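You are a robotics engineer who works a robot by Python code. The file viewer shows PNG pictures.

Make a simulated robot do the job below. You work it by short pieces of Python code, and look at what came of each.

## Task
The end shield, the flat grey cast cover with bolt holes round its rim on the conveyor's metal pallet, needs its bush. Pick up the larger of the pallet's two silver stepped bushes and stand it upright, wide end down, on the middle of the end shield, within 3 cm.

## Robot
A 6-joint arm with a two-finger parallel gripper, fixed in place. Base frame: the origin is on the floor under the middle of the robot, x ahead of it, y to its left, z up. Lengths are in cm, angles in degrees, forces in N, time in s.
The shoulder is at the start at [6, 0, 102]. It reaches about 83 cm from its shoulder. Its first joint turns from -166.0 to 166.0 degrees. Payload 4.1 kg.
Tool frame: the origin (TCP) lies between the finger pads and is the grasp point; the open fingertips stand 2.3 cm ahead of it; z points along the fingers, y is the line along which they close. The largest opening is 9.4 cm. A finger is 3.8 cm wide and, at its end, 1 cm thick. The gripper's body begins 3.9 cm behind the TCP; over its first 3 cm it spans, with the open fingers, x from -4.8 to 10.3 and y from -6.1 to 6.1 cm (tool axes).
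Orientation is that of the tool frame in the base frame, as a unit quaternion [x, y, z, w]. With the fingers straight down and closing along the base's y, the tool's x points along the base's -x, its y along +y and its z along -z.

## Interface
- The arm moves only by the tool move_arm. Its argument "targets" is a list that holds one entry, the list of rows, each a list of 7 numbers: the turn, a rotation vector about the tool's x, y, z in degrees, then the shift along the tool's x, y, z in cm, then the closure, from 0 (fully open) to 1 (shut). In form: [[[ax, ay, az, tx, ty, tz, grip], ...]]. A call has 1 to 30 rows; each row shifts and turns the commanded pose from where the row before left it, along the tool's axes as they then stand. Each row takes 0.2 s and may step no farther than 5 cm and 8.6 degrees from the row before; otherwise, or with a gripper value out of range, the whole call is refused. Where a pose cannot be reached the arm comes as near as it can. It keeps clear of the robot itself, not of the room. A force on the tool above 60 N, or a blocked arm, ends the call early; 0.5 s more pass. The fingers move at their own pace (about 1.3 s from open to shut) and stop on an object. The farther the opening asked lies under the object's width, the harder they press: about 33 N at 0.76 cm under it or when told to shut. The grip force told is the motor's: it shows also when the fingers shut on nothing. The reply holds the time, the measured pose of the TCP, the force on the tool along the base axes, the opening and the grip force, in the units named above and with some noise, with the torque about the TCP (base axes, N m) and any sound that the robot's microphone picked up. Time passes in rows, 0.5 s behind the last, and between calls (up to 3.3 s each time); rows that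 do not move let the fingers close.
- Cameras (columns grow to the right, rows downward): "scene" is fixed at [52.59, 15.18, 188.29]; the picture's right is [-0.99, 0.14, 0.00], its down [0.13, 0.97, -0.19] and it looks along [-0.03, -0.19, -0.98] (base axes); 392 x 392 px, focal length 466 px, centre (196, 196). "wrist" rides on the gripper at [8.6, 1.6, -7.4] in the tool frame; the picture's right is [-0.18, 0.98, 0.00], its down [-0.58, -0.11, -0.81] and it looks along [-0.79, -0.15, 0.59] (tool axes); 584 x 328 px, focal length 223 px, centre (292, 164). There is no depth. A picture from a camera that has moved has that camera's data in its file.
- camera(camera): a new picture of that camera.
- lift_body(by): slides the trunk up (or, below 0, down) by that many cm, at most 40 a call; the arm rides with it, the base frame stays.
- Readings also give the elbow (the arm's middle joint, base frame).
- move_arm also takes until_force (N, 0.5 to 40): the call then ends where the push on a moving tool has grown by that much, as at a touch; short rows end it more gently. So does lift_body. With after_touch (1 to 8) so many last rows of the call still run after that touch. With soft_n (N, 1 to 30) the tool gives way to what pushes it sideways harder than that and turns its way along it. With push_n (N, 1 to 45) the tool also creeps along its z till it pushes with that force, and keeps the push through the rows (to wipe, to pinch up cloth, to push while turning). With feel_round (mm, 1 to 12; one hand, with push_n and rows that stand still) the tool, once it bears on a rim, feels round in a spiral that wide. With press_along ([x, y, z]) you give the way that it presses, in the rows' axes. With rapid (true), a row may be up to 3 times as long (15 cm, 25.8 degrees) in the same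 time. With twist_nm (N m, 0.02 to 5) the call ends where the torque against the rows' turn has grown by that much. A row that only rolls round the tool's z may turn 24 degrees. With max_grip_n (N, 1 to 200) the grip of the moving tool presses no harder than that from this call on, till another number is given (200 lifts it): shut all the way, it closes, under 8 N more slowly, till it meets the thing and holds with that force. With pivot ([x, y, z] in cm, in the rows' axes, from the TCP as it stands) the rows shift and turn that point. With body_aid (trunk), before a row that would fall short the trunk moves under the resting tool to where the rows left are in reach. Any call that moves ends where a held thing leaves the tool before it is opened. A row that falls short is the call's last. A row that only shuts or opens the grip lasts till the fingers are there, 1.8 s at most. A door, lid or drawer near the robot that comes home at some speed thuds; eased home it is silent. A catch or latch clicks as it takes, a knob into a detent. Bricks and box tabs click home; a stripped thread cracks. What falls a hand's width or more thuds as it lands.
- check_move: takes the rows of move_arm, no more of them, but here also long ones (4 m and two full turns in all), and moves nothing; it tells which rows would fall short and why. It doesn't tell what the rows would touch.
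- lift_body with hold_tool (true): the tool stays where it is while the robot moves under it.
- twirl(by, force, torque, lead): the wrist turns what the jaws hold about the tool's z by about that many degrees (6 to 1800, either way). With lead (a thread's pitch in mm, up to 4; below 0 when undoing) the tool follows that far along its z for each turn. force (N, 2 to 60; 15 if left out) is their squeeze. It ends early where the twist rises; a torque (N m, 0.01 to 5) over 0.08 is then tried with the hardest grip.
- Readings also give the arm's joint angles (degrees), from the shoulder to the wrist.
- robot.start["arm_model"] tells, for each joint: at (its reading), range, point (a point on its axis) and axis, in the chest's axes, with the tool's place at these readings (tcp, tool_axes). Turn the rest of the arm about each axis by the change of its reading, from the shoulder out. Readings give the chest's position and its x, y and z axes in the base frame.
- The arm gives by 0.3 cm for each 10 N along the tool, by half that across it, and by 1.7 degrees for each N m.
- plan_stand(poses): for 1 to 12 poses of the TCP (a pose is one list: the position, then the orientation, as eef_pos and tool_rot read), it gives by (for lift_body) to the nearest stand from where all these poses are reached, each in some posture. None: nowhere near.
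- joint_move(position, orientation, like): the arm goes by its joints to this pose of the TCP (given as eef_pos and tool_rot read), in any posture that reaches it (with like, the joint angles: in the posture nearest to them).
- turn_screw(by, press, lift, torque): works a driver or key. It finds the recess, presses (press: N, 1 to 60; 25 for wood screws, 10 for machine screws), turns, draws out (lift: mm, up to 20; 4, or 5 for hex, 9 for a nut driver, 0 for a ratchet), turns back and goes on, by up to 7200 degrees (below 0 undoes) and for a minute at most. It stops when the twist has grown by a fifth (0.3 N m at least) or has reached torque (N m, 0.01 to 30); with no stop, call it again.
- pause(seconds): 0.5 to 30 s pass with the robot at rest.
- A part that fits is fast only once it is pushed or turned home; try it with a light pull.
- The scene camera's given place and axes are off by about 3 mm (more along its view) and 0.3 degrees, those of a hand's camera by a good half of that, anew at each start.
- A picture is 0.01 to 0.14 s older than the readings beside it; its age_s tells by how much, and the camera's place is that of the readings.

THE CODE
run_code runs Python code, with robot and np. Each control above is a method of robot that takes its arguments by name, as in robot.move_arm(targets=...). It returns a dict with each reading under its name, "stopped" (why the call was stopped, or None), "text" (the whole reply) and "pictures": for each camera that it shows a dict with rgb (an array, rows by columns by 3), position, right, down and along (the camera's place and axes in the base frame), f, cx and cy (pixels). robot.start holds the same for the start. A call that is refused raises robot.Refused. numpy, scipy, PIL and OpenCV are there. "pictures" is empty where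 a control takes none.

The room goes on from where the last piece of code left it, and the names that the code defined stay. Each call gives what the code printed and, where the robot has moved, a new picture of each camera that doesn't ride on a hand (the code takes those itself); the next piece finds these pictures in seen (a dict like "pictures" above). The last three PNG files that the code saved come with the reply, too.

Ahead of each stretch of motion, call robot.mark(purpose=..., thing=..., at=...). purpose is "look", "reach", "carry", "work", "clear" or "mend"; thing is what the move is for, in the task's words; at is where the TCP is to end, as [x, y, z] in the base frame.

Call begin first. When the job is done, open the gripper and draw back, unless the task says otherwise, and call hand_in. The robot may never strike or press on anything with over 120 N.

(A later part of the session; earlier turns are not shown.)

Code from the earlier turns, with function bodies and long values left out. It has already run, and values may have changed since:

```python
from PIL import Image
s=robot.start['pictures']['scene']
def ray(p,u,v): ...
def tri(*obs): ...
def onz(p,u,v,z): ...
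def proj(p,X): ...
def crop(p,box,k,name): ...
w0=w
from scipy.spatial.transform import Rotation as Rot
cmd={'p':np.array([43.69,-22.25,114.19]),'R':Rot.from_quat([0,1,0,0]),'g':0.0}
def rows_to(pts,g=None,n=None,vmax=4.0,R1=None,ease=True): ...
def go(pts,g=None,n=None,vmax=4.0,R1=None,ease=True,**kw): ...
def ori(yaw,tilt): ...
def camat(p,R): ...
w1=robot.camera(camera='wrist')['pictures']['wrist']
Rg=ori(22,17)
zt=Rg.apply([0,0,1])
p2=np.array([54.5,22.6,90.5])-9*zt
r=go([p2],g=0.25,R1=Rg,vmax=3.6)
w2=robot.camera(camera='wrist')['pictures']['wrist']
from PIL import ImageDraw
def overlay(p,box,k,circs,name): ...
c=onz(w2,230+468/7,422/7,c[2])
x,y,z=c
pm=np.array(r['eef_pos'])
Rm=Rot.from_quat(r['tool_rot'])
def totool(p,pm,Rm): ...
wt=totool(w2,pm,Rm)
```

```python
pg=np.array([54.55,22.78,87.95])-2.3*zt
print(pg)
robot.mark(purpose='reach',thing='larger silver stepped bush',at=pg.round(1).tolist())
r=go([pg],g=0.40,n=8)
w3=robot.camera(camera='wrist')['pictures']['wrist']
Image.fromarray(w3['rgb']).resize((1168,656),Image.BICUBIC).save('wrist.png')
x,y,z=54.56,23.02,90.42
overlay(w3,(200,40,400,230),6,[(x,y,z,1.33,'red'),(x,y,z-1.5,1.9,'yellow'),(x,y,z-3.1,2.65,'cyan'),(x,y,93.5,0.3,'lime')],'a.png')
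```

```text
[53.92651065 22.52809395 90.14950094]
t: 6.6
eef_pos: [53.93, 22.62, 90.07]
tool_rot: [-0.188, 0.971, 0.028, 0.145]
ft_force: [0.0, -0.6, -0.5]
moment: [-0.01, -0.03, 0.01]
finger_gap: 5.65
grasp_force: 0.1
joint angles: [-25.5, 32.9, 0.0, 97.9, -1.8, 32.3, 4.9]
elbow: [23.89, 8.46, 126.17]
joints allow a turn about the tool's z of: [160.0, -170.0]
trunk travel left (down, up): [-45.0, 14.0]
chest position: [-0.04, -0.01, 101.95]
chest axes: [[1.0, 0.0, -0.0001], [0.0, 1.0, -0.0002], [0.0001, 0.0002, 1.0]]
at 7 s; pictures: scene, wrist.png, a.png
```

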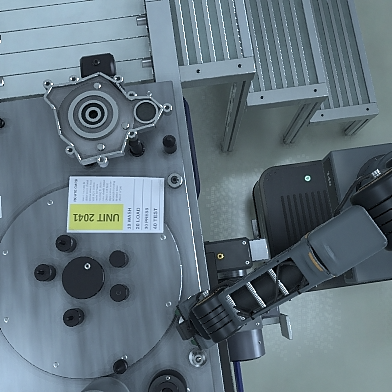

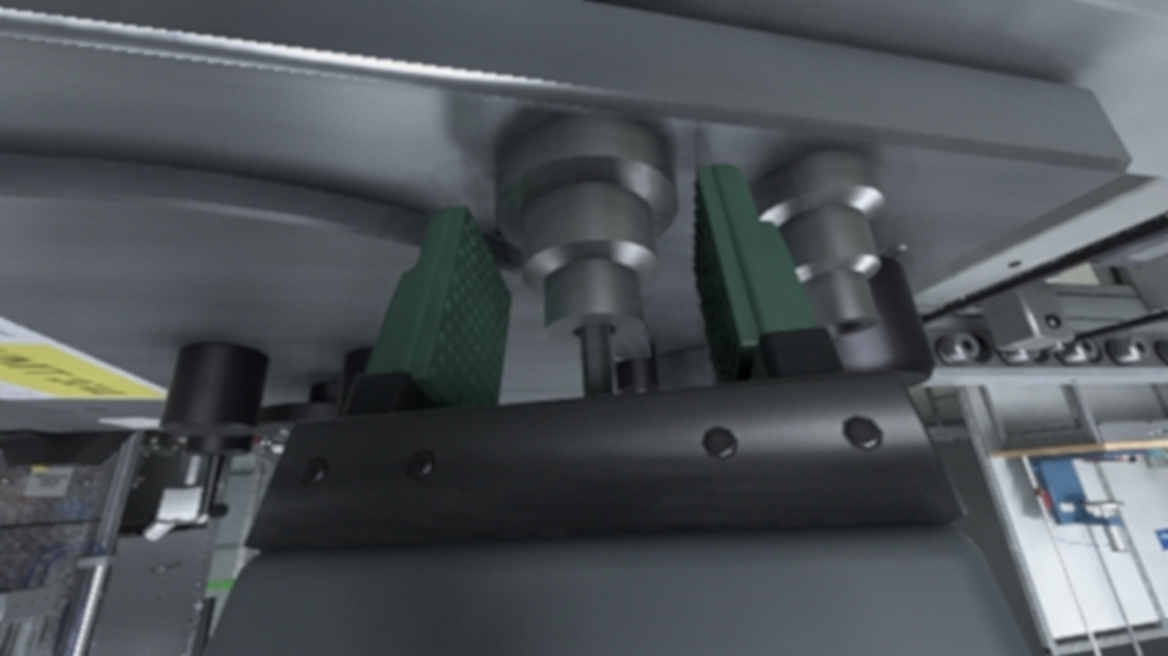

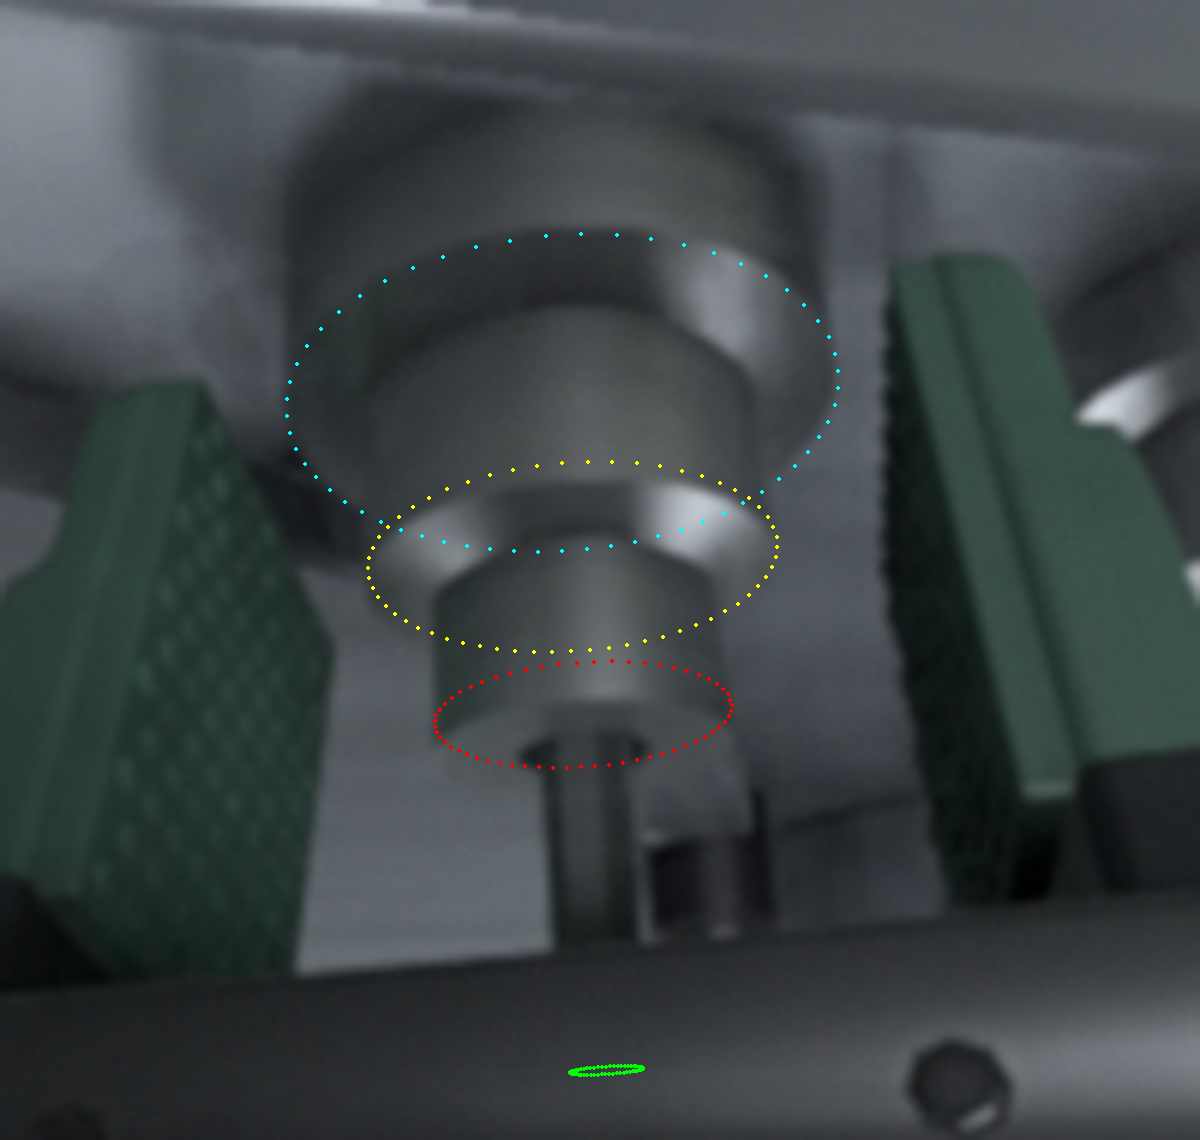

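```python
c,e=tri((w2,230+468/7,422/7),(w3,200+585/6,40+750/6));print(c,e)
pm3=np.array(r['eef_pos']);Rm3=Rot.from_quat(r['tool_rot'])
wt3=totool(w3,pm3,Rm3)
a=onz(wt3,200+200/6,40+382/6,2.3);b=onz(wt3,200+897/6,40+268/6,2.3);print(a,b,(a+b)/2)
# near-edge points: triangulate the steps' near rims
for n,p2_,p3_ in [('top',(515,415),(590,700)),('neck foot',(520,280),(590,535)),('mid top',(515,205),(590,478)),('mid foot',(510,55),(585,303))]:
    print(n,tri((w2,240+p2_[0]/9,p2_[1]/9),(w3,200+p3_[0]/6,40+p3_[1]/6)))
x,y,z=c
print(Rm3.inv().apply(np.array([x,y,88.3])-pm3))
overlay(w3,(200,40,400,230),6,[(x,y,z,1.28,'red'),(x,y,z-1.6,1.28,'red'),(x,y,z-1.75,1.83,'yellow'),(x,y,z-3.35,1.83,'yellow'),(x,y,z-3.5,2.58,'cyan'),(x,y,z-4.8,2.58,'cyan')],'a.png')
```

```text
[54.12 22.9  90.87] [0.01, 0.01]
[ 1.62 -2.9   2.3 ] [1.65 3.21 2.3 ] [1.635 0.155 2.3  ]
top (array([52.85, 22.63, 90.92]), [0.01, 0.01])
neck foot (array([52.89, 22.76, 89.47]), [0.01, 0.01])
mid top (array([52.49, 22.66, 89.19]), [0.01, 0.01])
mid foot (array([52.49, 22.73, 87.53]), [0.01, 0.01])
[0.24851843 0.18911161 1.77478883]
at 7 s; pictures: a.png
```

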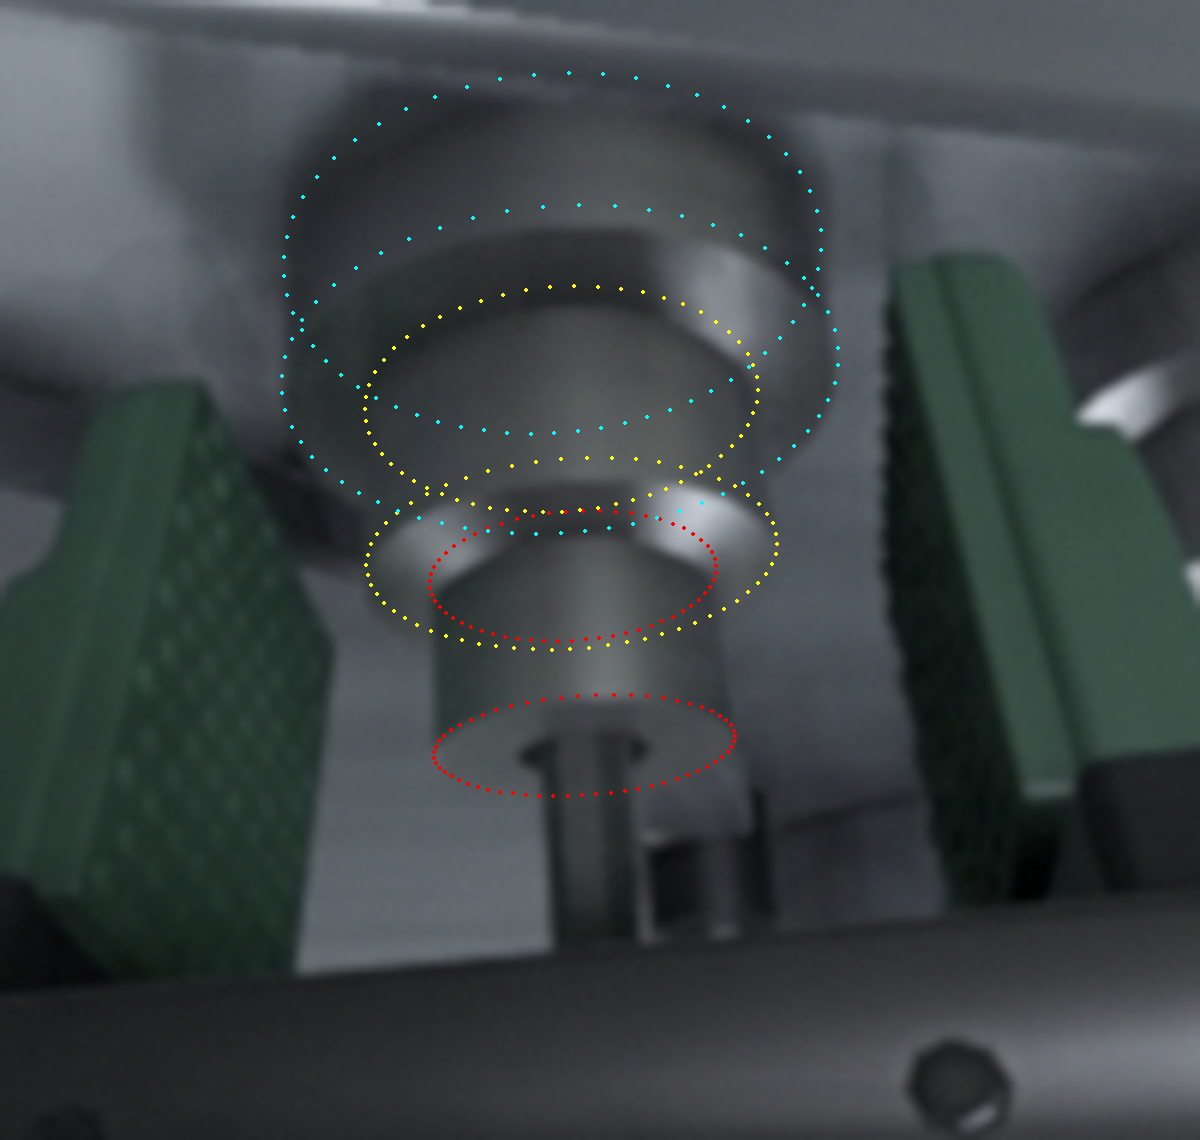

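```python
d=cmd['R'].inv().apply([0,0,0.3])
robot.mark(purpose='reach',thing='larger silver stepped bush',at=(cmd['p']+[0,0,0.3]).round(1).tolist())
r=robot.move_arm(targets=[[[0,0,0,*map(float,d),0.45],[0,0,0,0,0,0,1.0],[0,0,0,0,0,0,1.0]]])
cmd['p']=cmd['p']+[0,0,0.3];cmd['g']=1.0
print(r['text'])
w4=robot.camera(camera='wrist')['pictures']['wrist']
pm4=np.array(r['eef_pos']);Rm4=Rot.from_quat(r['tool_rot'])
overlay(w4,(200,40,400,230),6,[(x,y,z,1.28,'red')],'a.png')
```

```text
t: 7.7
eef_pos: [54.02, 22.49, 90.41]
tool_rot: [-0.188, 0.971, 0.028, 0.145]
ft_force: [-0.2, 0.5, -0.3]
mean force: [-0.1, -0.26, 0.17]
moment: [0.02, -0.05, 0.0]
finger_gap: 3.28
grasp_force: 33.1
joint angles: [-25.5, 32.5, 0.0, 97.9, -1.8, 32.7, 4.9]
elbow: [23.8, 8.53, 126.38]
joints allow a turn about the tool's z of: [160.0, -170.0]
trunk travel left (down, up): [-45.0, 14.0]
chest position: [-0.05, -0.01, 101.95]
chest axes: [[1.0, 0.0, 0.0], [0.0, 1.0, -0.0001], [0.0, 0.0001, 1.0]]
at 8 s; pictures: scene, a.png
```

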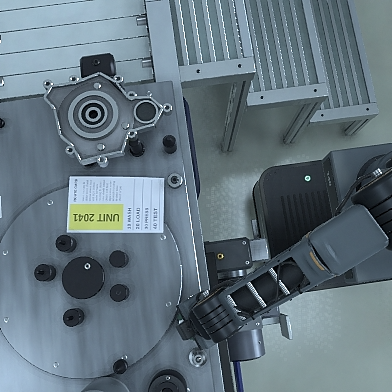

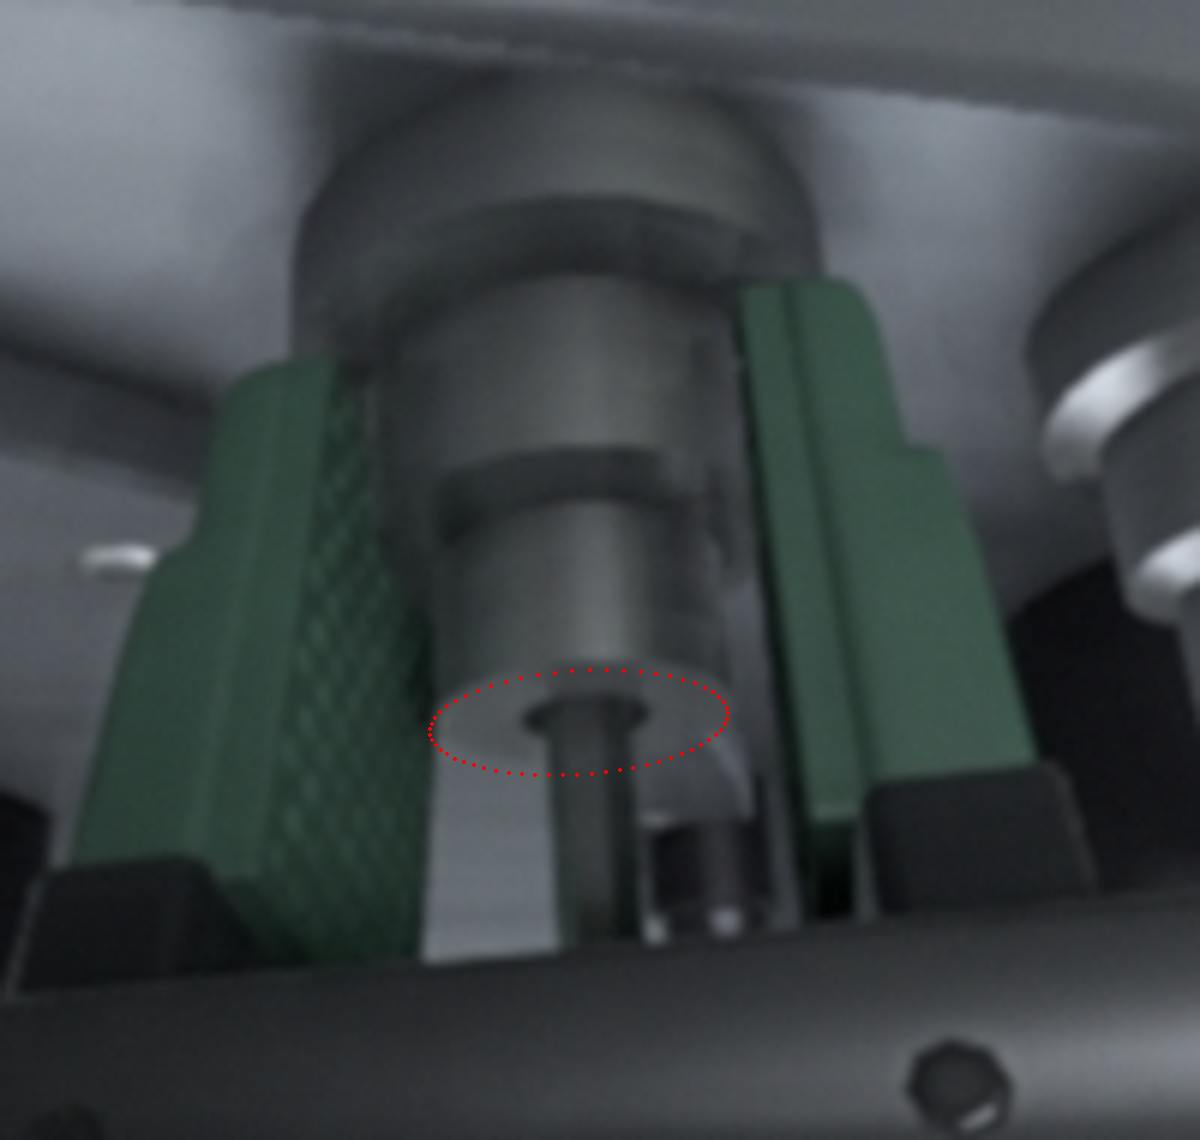

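```python
pgr=cmd['p'].copy()
p5=pgr+[0,0,10]
robot.mark(purpose='carry',thing='larger silver stepped bush',at=p5.round(1).tolist())
r=go([p5],n=20,ease=False,until_force=15)
print(r['stopped'])
w5=robot.camera(camera='wrist')['pictures']['wrist']
Image.fromarray(w5['rgb']).resize((1168,656),Image.BICUBIC).save('wrist.png')
crop(w5,(200,0,400,230),5,'a.png')
```

```text
t: 12.1
eef_pos: [54.01, 22.52, 100.39]
tool_rot: [-0.188, 0.971, 0.028, 0.145]
ft_force: [1.2, 0.1, -3.3]
moment: [0.02, 0.01, -0.03]
finger_gap: 3.28
grasp_force: 33.1
joint angles: [-25.5, 24.1, 0.0, 92.1, -1.3, 46.9, 4.2]
elbow: [20.5, 6.69, 128.88]
joints allow a turn about the tool's z of: [160.0, -170.0]
trunk travel left (down, up): [-45.0, 14.0]
chest position: [-0.04, -0.0, 101.95]
chest axes: [[1.0, 0.0, -0.0001], [0.0, 1.0, -0.0002], [0.0001, 0.0002, 1.0]]
None
at 12 s; pictures: scene, wrist.png, a.png
```

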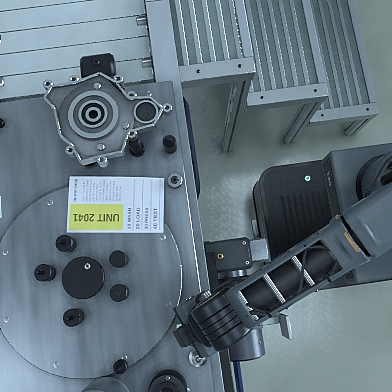

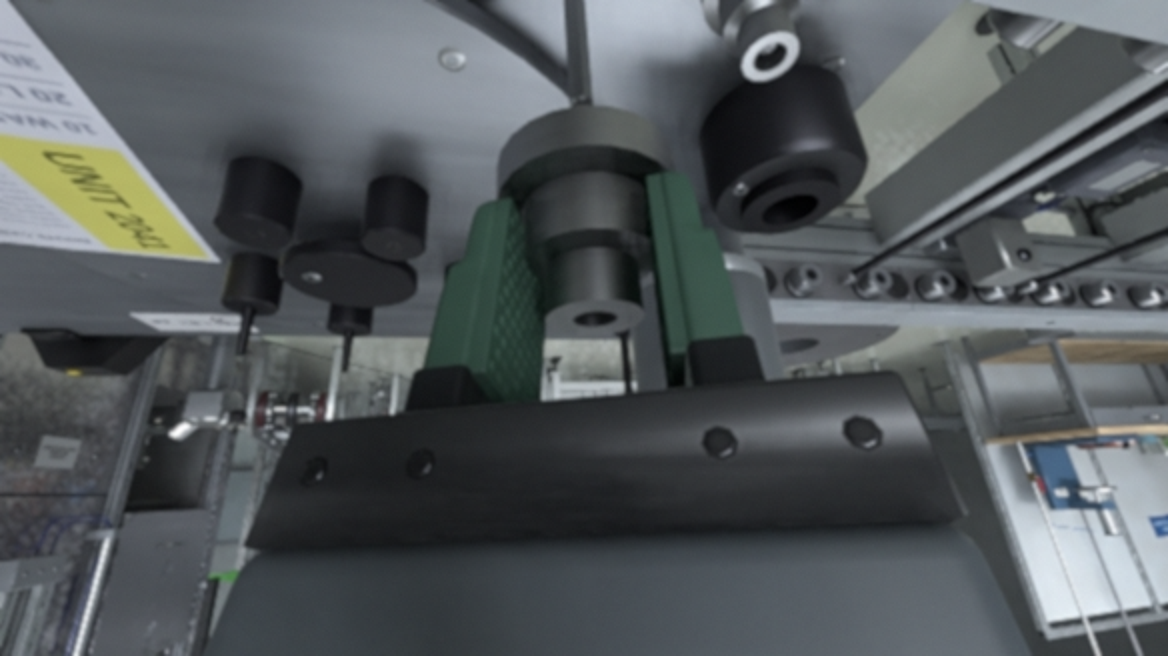

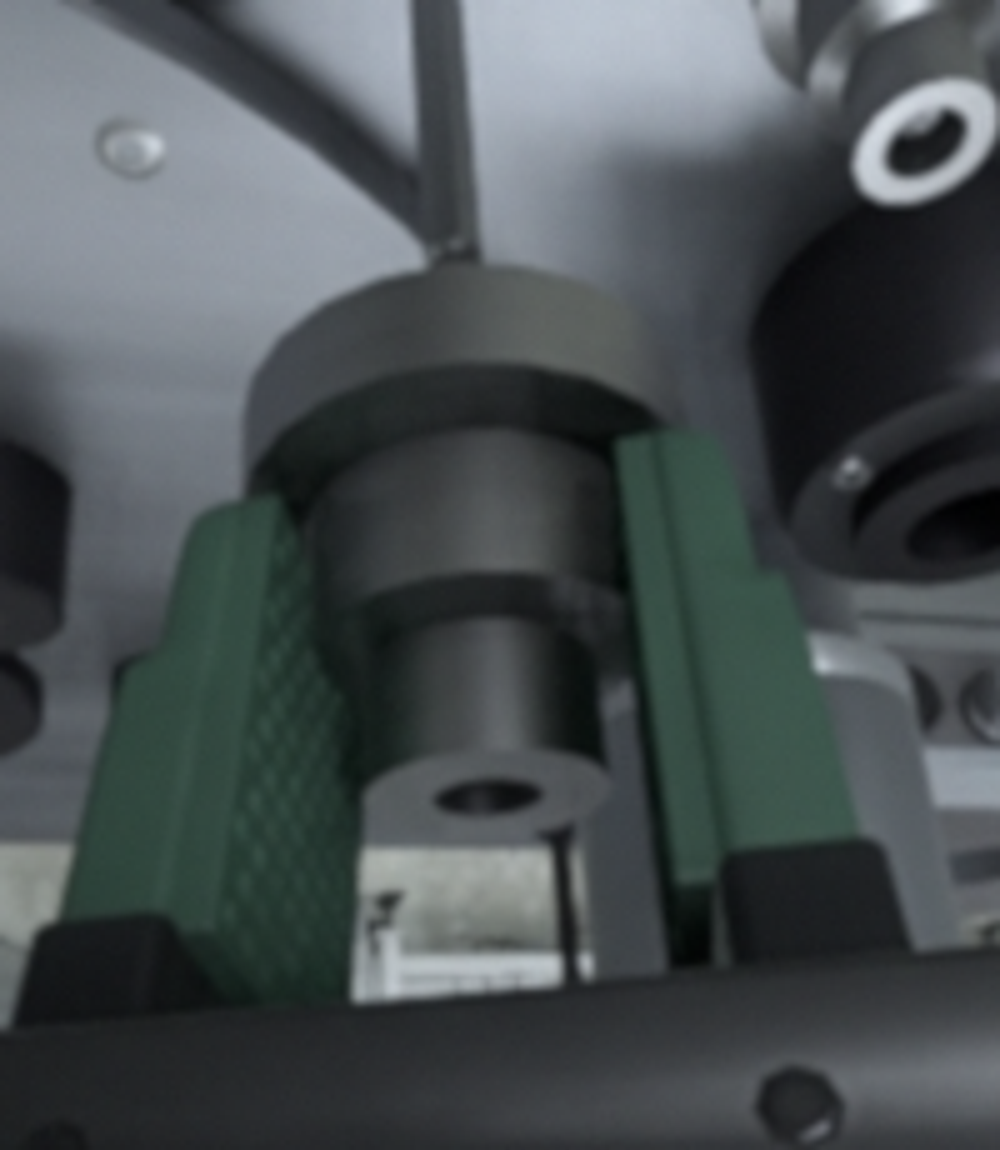

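```python
print(tri((w1,77/2,337/2),(w0,635/2,324/2)))
hub=np.array([68.7,-22.3,96.6])
Rp=ori(-19,17)
off=0.25*np.array([np.cos(np.radians(-19)),np.sin(np.radians(-19)),0])
ph=hub-off+[0,0,4.3+2.6]
pts=[[55.8,17,103.8],[62.5,-3,105.3],[67.3,-18,104.8],ph]
rows,*_=rows_to(pts,R1=Rp,vmax=4.2)
ck=robot.check_move(targets=[rows])['text'];print(len(rows),ck)
if 'every row' in ck:
    robot.mark(purpose='carry',thing='larger silver stepped bush',at=ph.round(1).tolist())
    r=go(pts,R1=Rp,vmax=4.2)
    w6=robot.camera(camera='wrist')['pictures']['wrist']
    Image.fromarray(w6['rgb']).resize((1168,656),Image.BICUBIC).save('wrist.png')
    overlay(w6,(170,0,430,200),5,[(*hub,5.1,'red'),(*hub,2.95,'yellow')],'a.png')
```

```text
(array([ 68.25, -22.09,  96.87]), [0.04, 0.04])
18 every row is in reach
t: 14.0
eef_pos: [57.99, 11.65, 104.77]
tool_rot: [-0.095, 0.984, 0.016, 0.149]
ft_force: [0.3, 0.1, 0.5]
moment: [-0.01, -0.01, 0.0]
finger_gap: 0.0
grasp_force: 24.2
joint angles: [-12.7, 22.0, 0.0, 87.4, -0.4, 53.4, 1.9]
elbow: [20.81, 3.29, 129.91]
joints allow a turn about the tool's z of: [170.0, -170.0]
trunk travel left (down, up): [-45.0, 14.0]
chest position: [-0.04, -0.06, 101.95]
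chest axes: [[1.0, 0.0003, -0.0002], [-0.0003, 1.0, 0.0004], [0.0002, -0.0004, 1.0]]
heard: thud
stopped in row 8: the held thing left the tool; the commanded pose is now the measured one
at 14 s; pictures: scene, wrist.png, a.png
```

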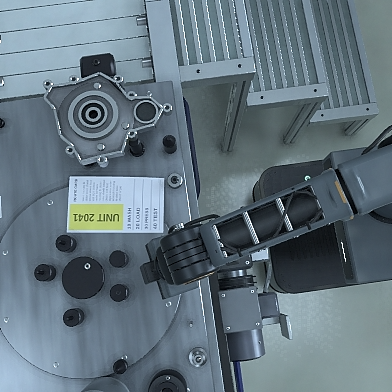

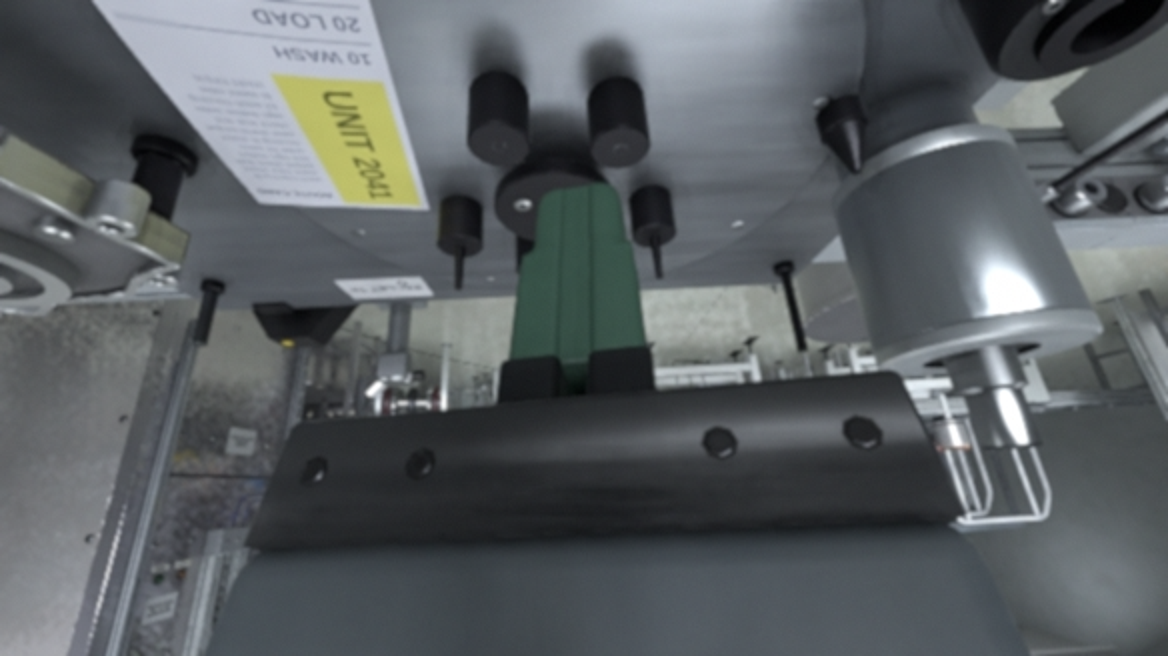

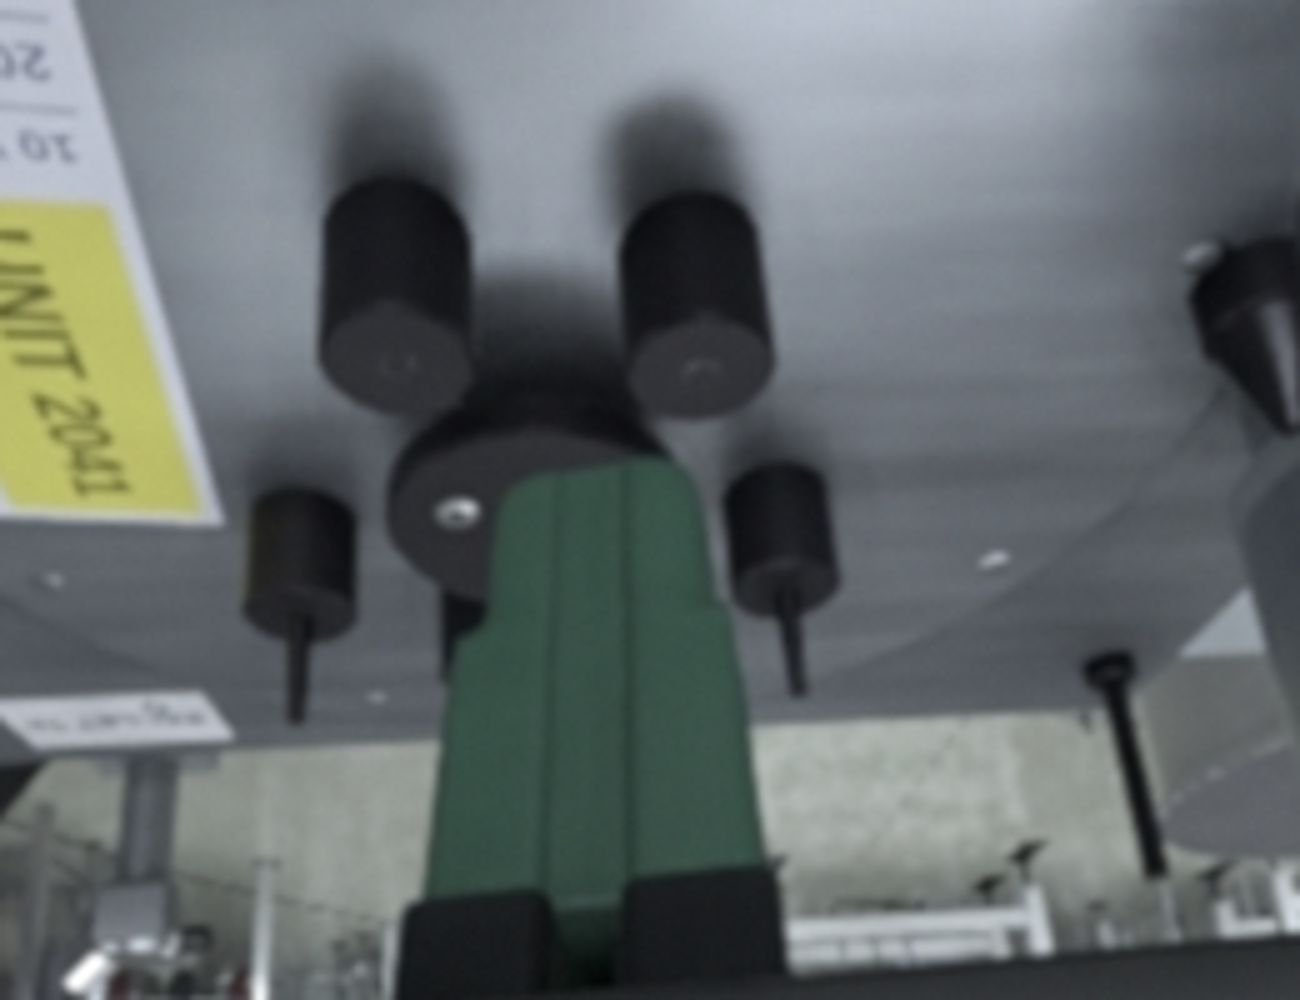

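```python
print([round(q[6],2) for q in rows]);print(np.round(rows,2)[:9])
cmd['p']=np.array(r['eef_pos']);cmd['R']=Rot.from_quat(r['tool_rot'])
s6=robot.camera(camera='scene')['pictures']['scene']
Image.fromarray(s6['rgb']).resize((1176,1176),Image.BICUBIC).save('scene.png')
crop(s6,(120,200,280,392),6,'a.png')
```

```text
[1.0, 1.0, 1.0, 1.0, 1.0, 1.0, 1.0, 1.0, 1.0, 1.0, 1.0, 1.0, 1.0, 1.0, 1.0, 1.0, 1.0, 1.0]
[[ 0.11  0.    0.35 -0.06 -0.35 -0.25  1.  ]
 [ 0.3   0.    1.   -0.17 -0.98 -0.71  1.  ]
 [ 0.48  0.    1.56 -0.28 -1.57 -1.07  1.  ]
 [ 0.62  0.    2.04 -0.31 -2.25 -1.06  1.  ]
 [ 0.75  0.    2.45 -0.23 -2.97 -0.44  1.  ]
 [ 0.85  0.    2.77 -0.37 -3.38 -0.3   1.  ]
 [ 0.92  0.    3.01 -0.54 -3.67 -0.18  1.  ]
 [ 0.97  0.    3.17 -0.74 -3.84 -0.03  1.  ]
 [ 0.99  0.    3.25 -0.94 -3.89  0.13  1.  ]]
at 14 s; pictures: scene.png, a.png
```

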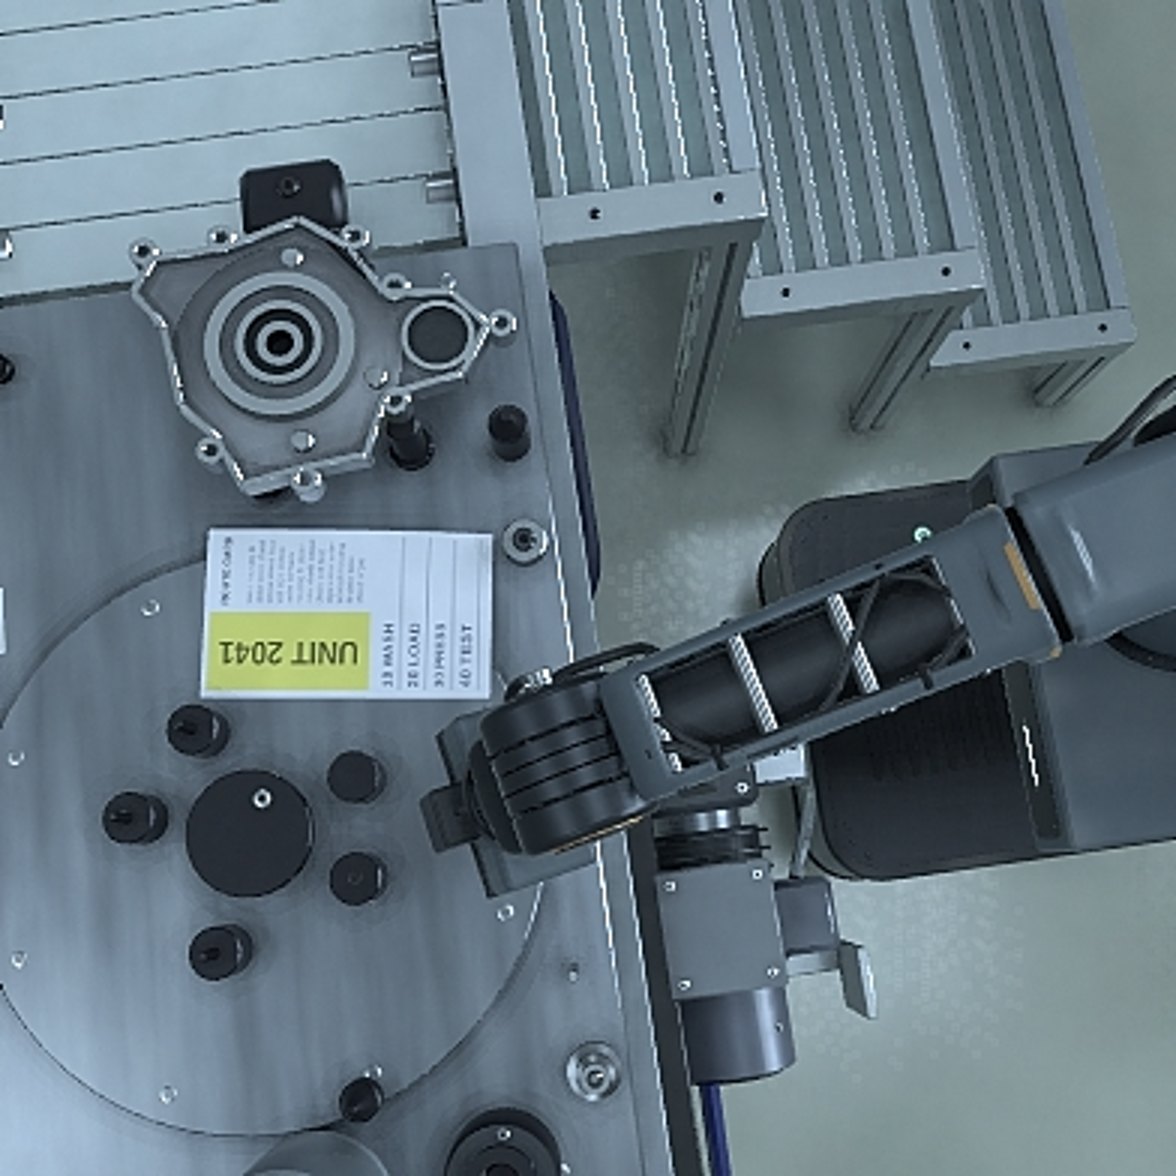

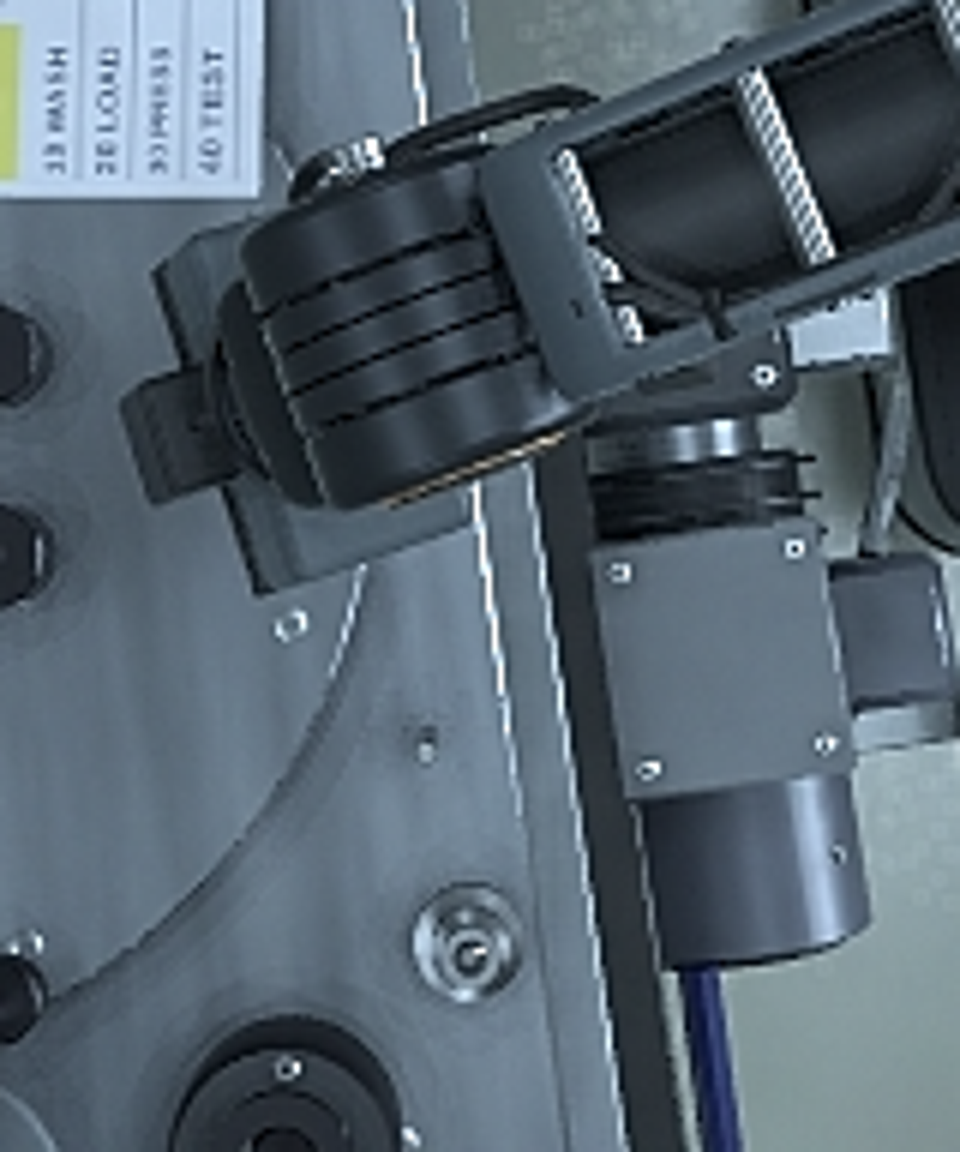

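```python
p7=[45,8,106]
robot.mark(purpose='mend',thing='larger silver stepped bush',at=p7)
r=go([p7],g=0.1,R1=ori(10,3),n=7)
w7=robot.camera(camera='wrist')['pictures']['wrist']
s7=robot.camera(camera='scene')['pictures']['scene']
Image.fromarray(w7['rgb']).resize((1168,656),Image.BICUBIC).save('wrist.png')
Image.fromarray(s7['rgb']).resize((1176,1176),Image.BICUBIC).save('scene.png')
```

```text
t: 15.9
eef_pos: [45.1, 8.06, 106.08]
tool_rot: [-0.088, 0.996, 0.004, 0.024]
ft_force: [0.1, -0.2, 0.5]
moment: [-0.01, 0.03, 0.0]
finger_gap: 8.42
grasp_force: 0.1
joint angles: [-11.7, 5.0, 0.0, 106.4, 0.1, 65.8, 1.5]
elbow: [12.33, 1.23, 132.72]
joints allow a turn about the tool's z of: [170.0, -170.0]
trunk travel left (down, up): [-45.0, 14.0]
chest position: [-0.04, -0.01, 101.95]
chest axes: [[1.0, 0.0, -0.0001], [0.0, 1.0, -0.0001], [0.0001, 0.0001, 1.0]]
at 16 s; pictures: scene, wrist.png, scene.png
```

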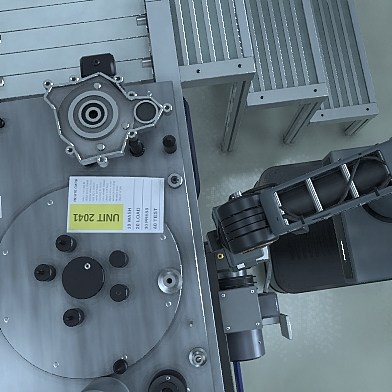

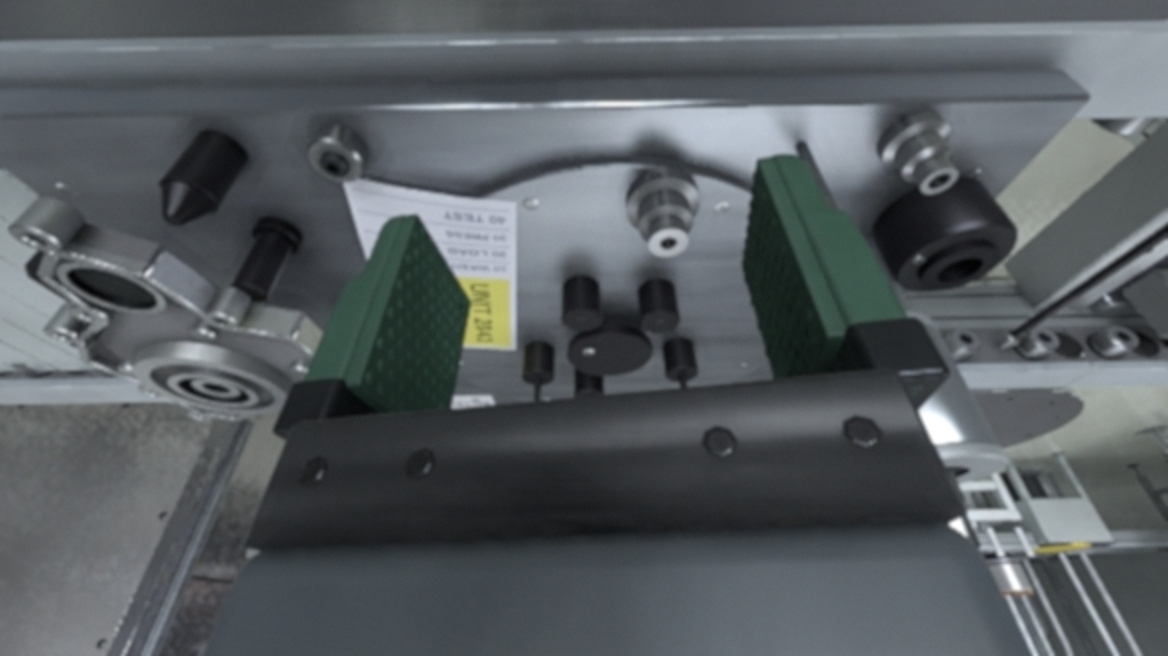

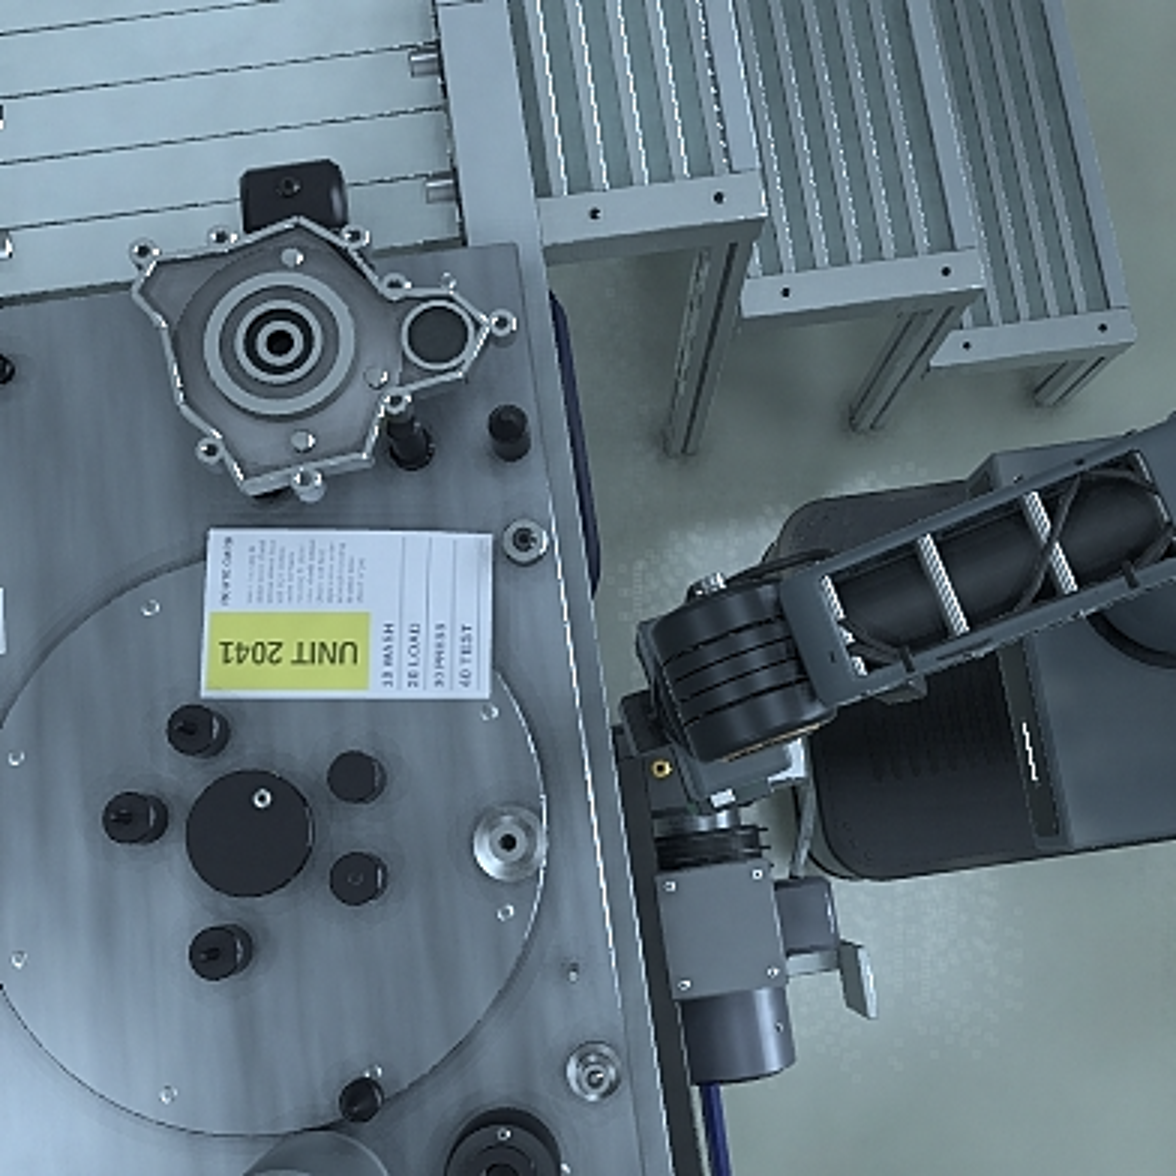

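```python
crop(s7,(150,260,190,300),20,'a.png');crop(w7,(300,70,370,140),12,'b.png')
c7,e=tri((s7,508.5/3,842.5/3),(w7,668/2,242/2));print(c7,e)
print(onz(w7,668/2,242/2,92.0),onz(s7,508.5/3,842.5/3,92.0))
Rg=ori(8,17);zt=Rg.apply([0,0,1])
p8=np.array([58.0,13.5,89.3])-(2.3+7)*zt;print(p8)
robot.mark(purpose='mend',thing='larger silver stepped bush',at=p8.round(1).tolist())
r=go([p8],g=0.3,R1=Rg,n=7)
w8=robot.camera(camera='wrist')['pictures']['wrist']
pm8=np.array(r['eef_pos']);Rm8=Rot.from_quat(r['tool_rot'])
crop(w8,(230,0,370,140),8,'c.png')
```

```text
[57.73 13.69 91.82] [0.24, 0.24]
[57.47 13.86 92.  ] [57.79 13.46 92.  ]
[55.30740482 13.12158043 98.19363423]
t: 18.0
eef_pos: [55.19, 12.88, 98.46]
tool_rot: [-0.069, 0.987, 0.009, 0.146]
ft_force: [-0.1, -0.7, 0.6]
moment: [-0.01, 0.01, -0.02]
finger_gap: 6.59
grasp_force: 0.1
joint angles: [-15.6, 22.1, 0.0, 98.8, -3.3, 42.6, 9.7]
elbow: [20.48, 4.21, 129.65]
joints allow a turn about the tool's z of: [160.0, -180.0]
trunk travel left (down, up): [-45.0, 14.0]
chest position: [-0.04, -0.01, 101.95]
chest axes: [[1.0, 0.0, -0.0001], [0.0, 1.0, -0.0001], [0.0001, 0.0001, 1.0]]
at 18 s; pictures: scene, a.png, b.png, c.png
```

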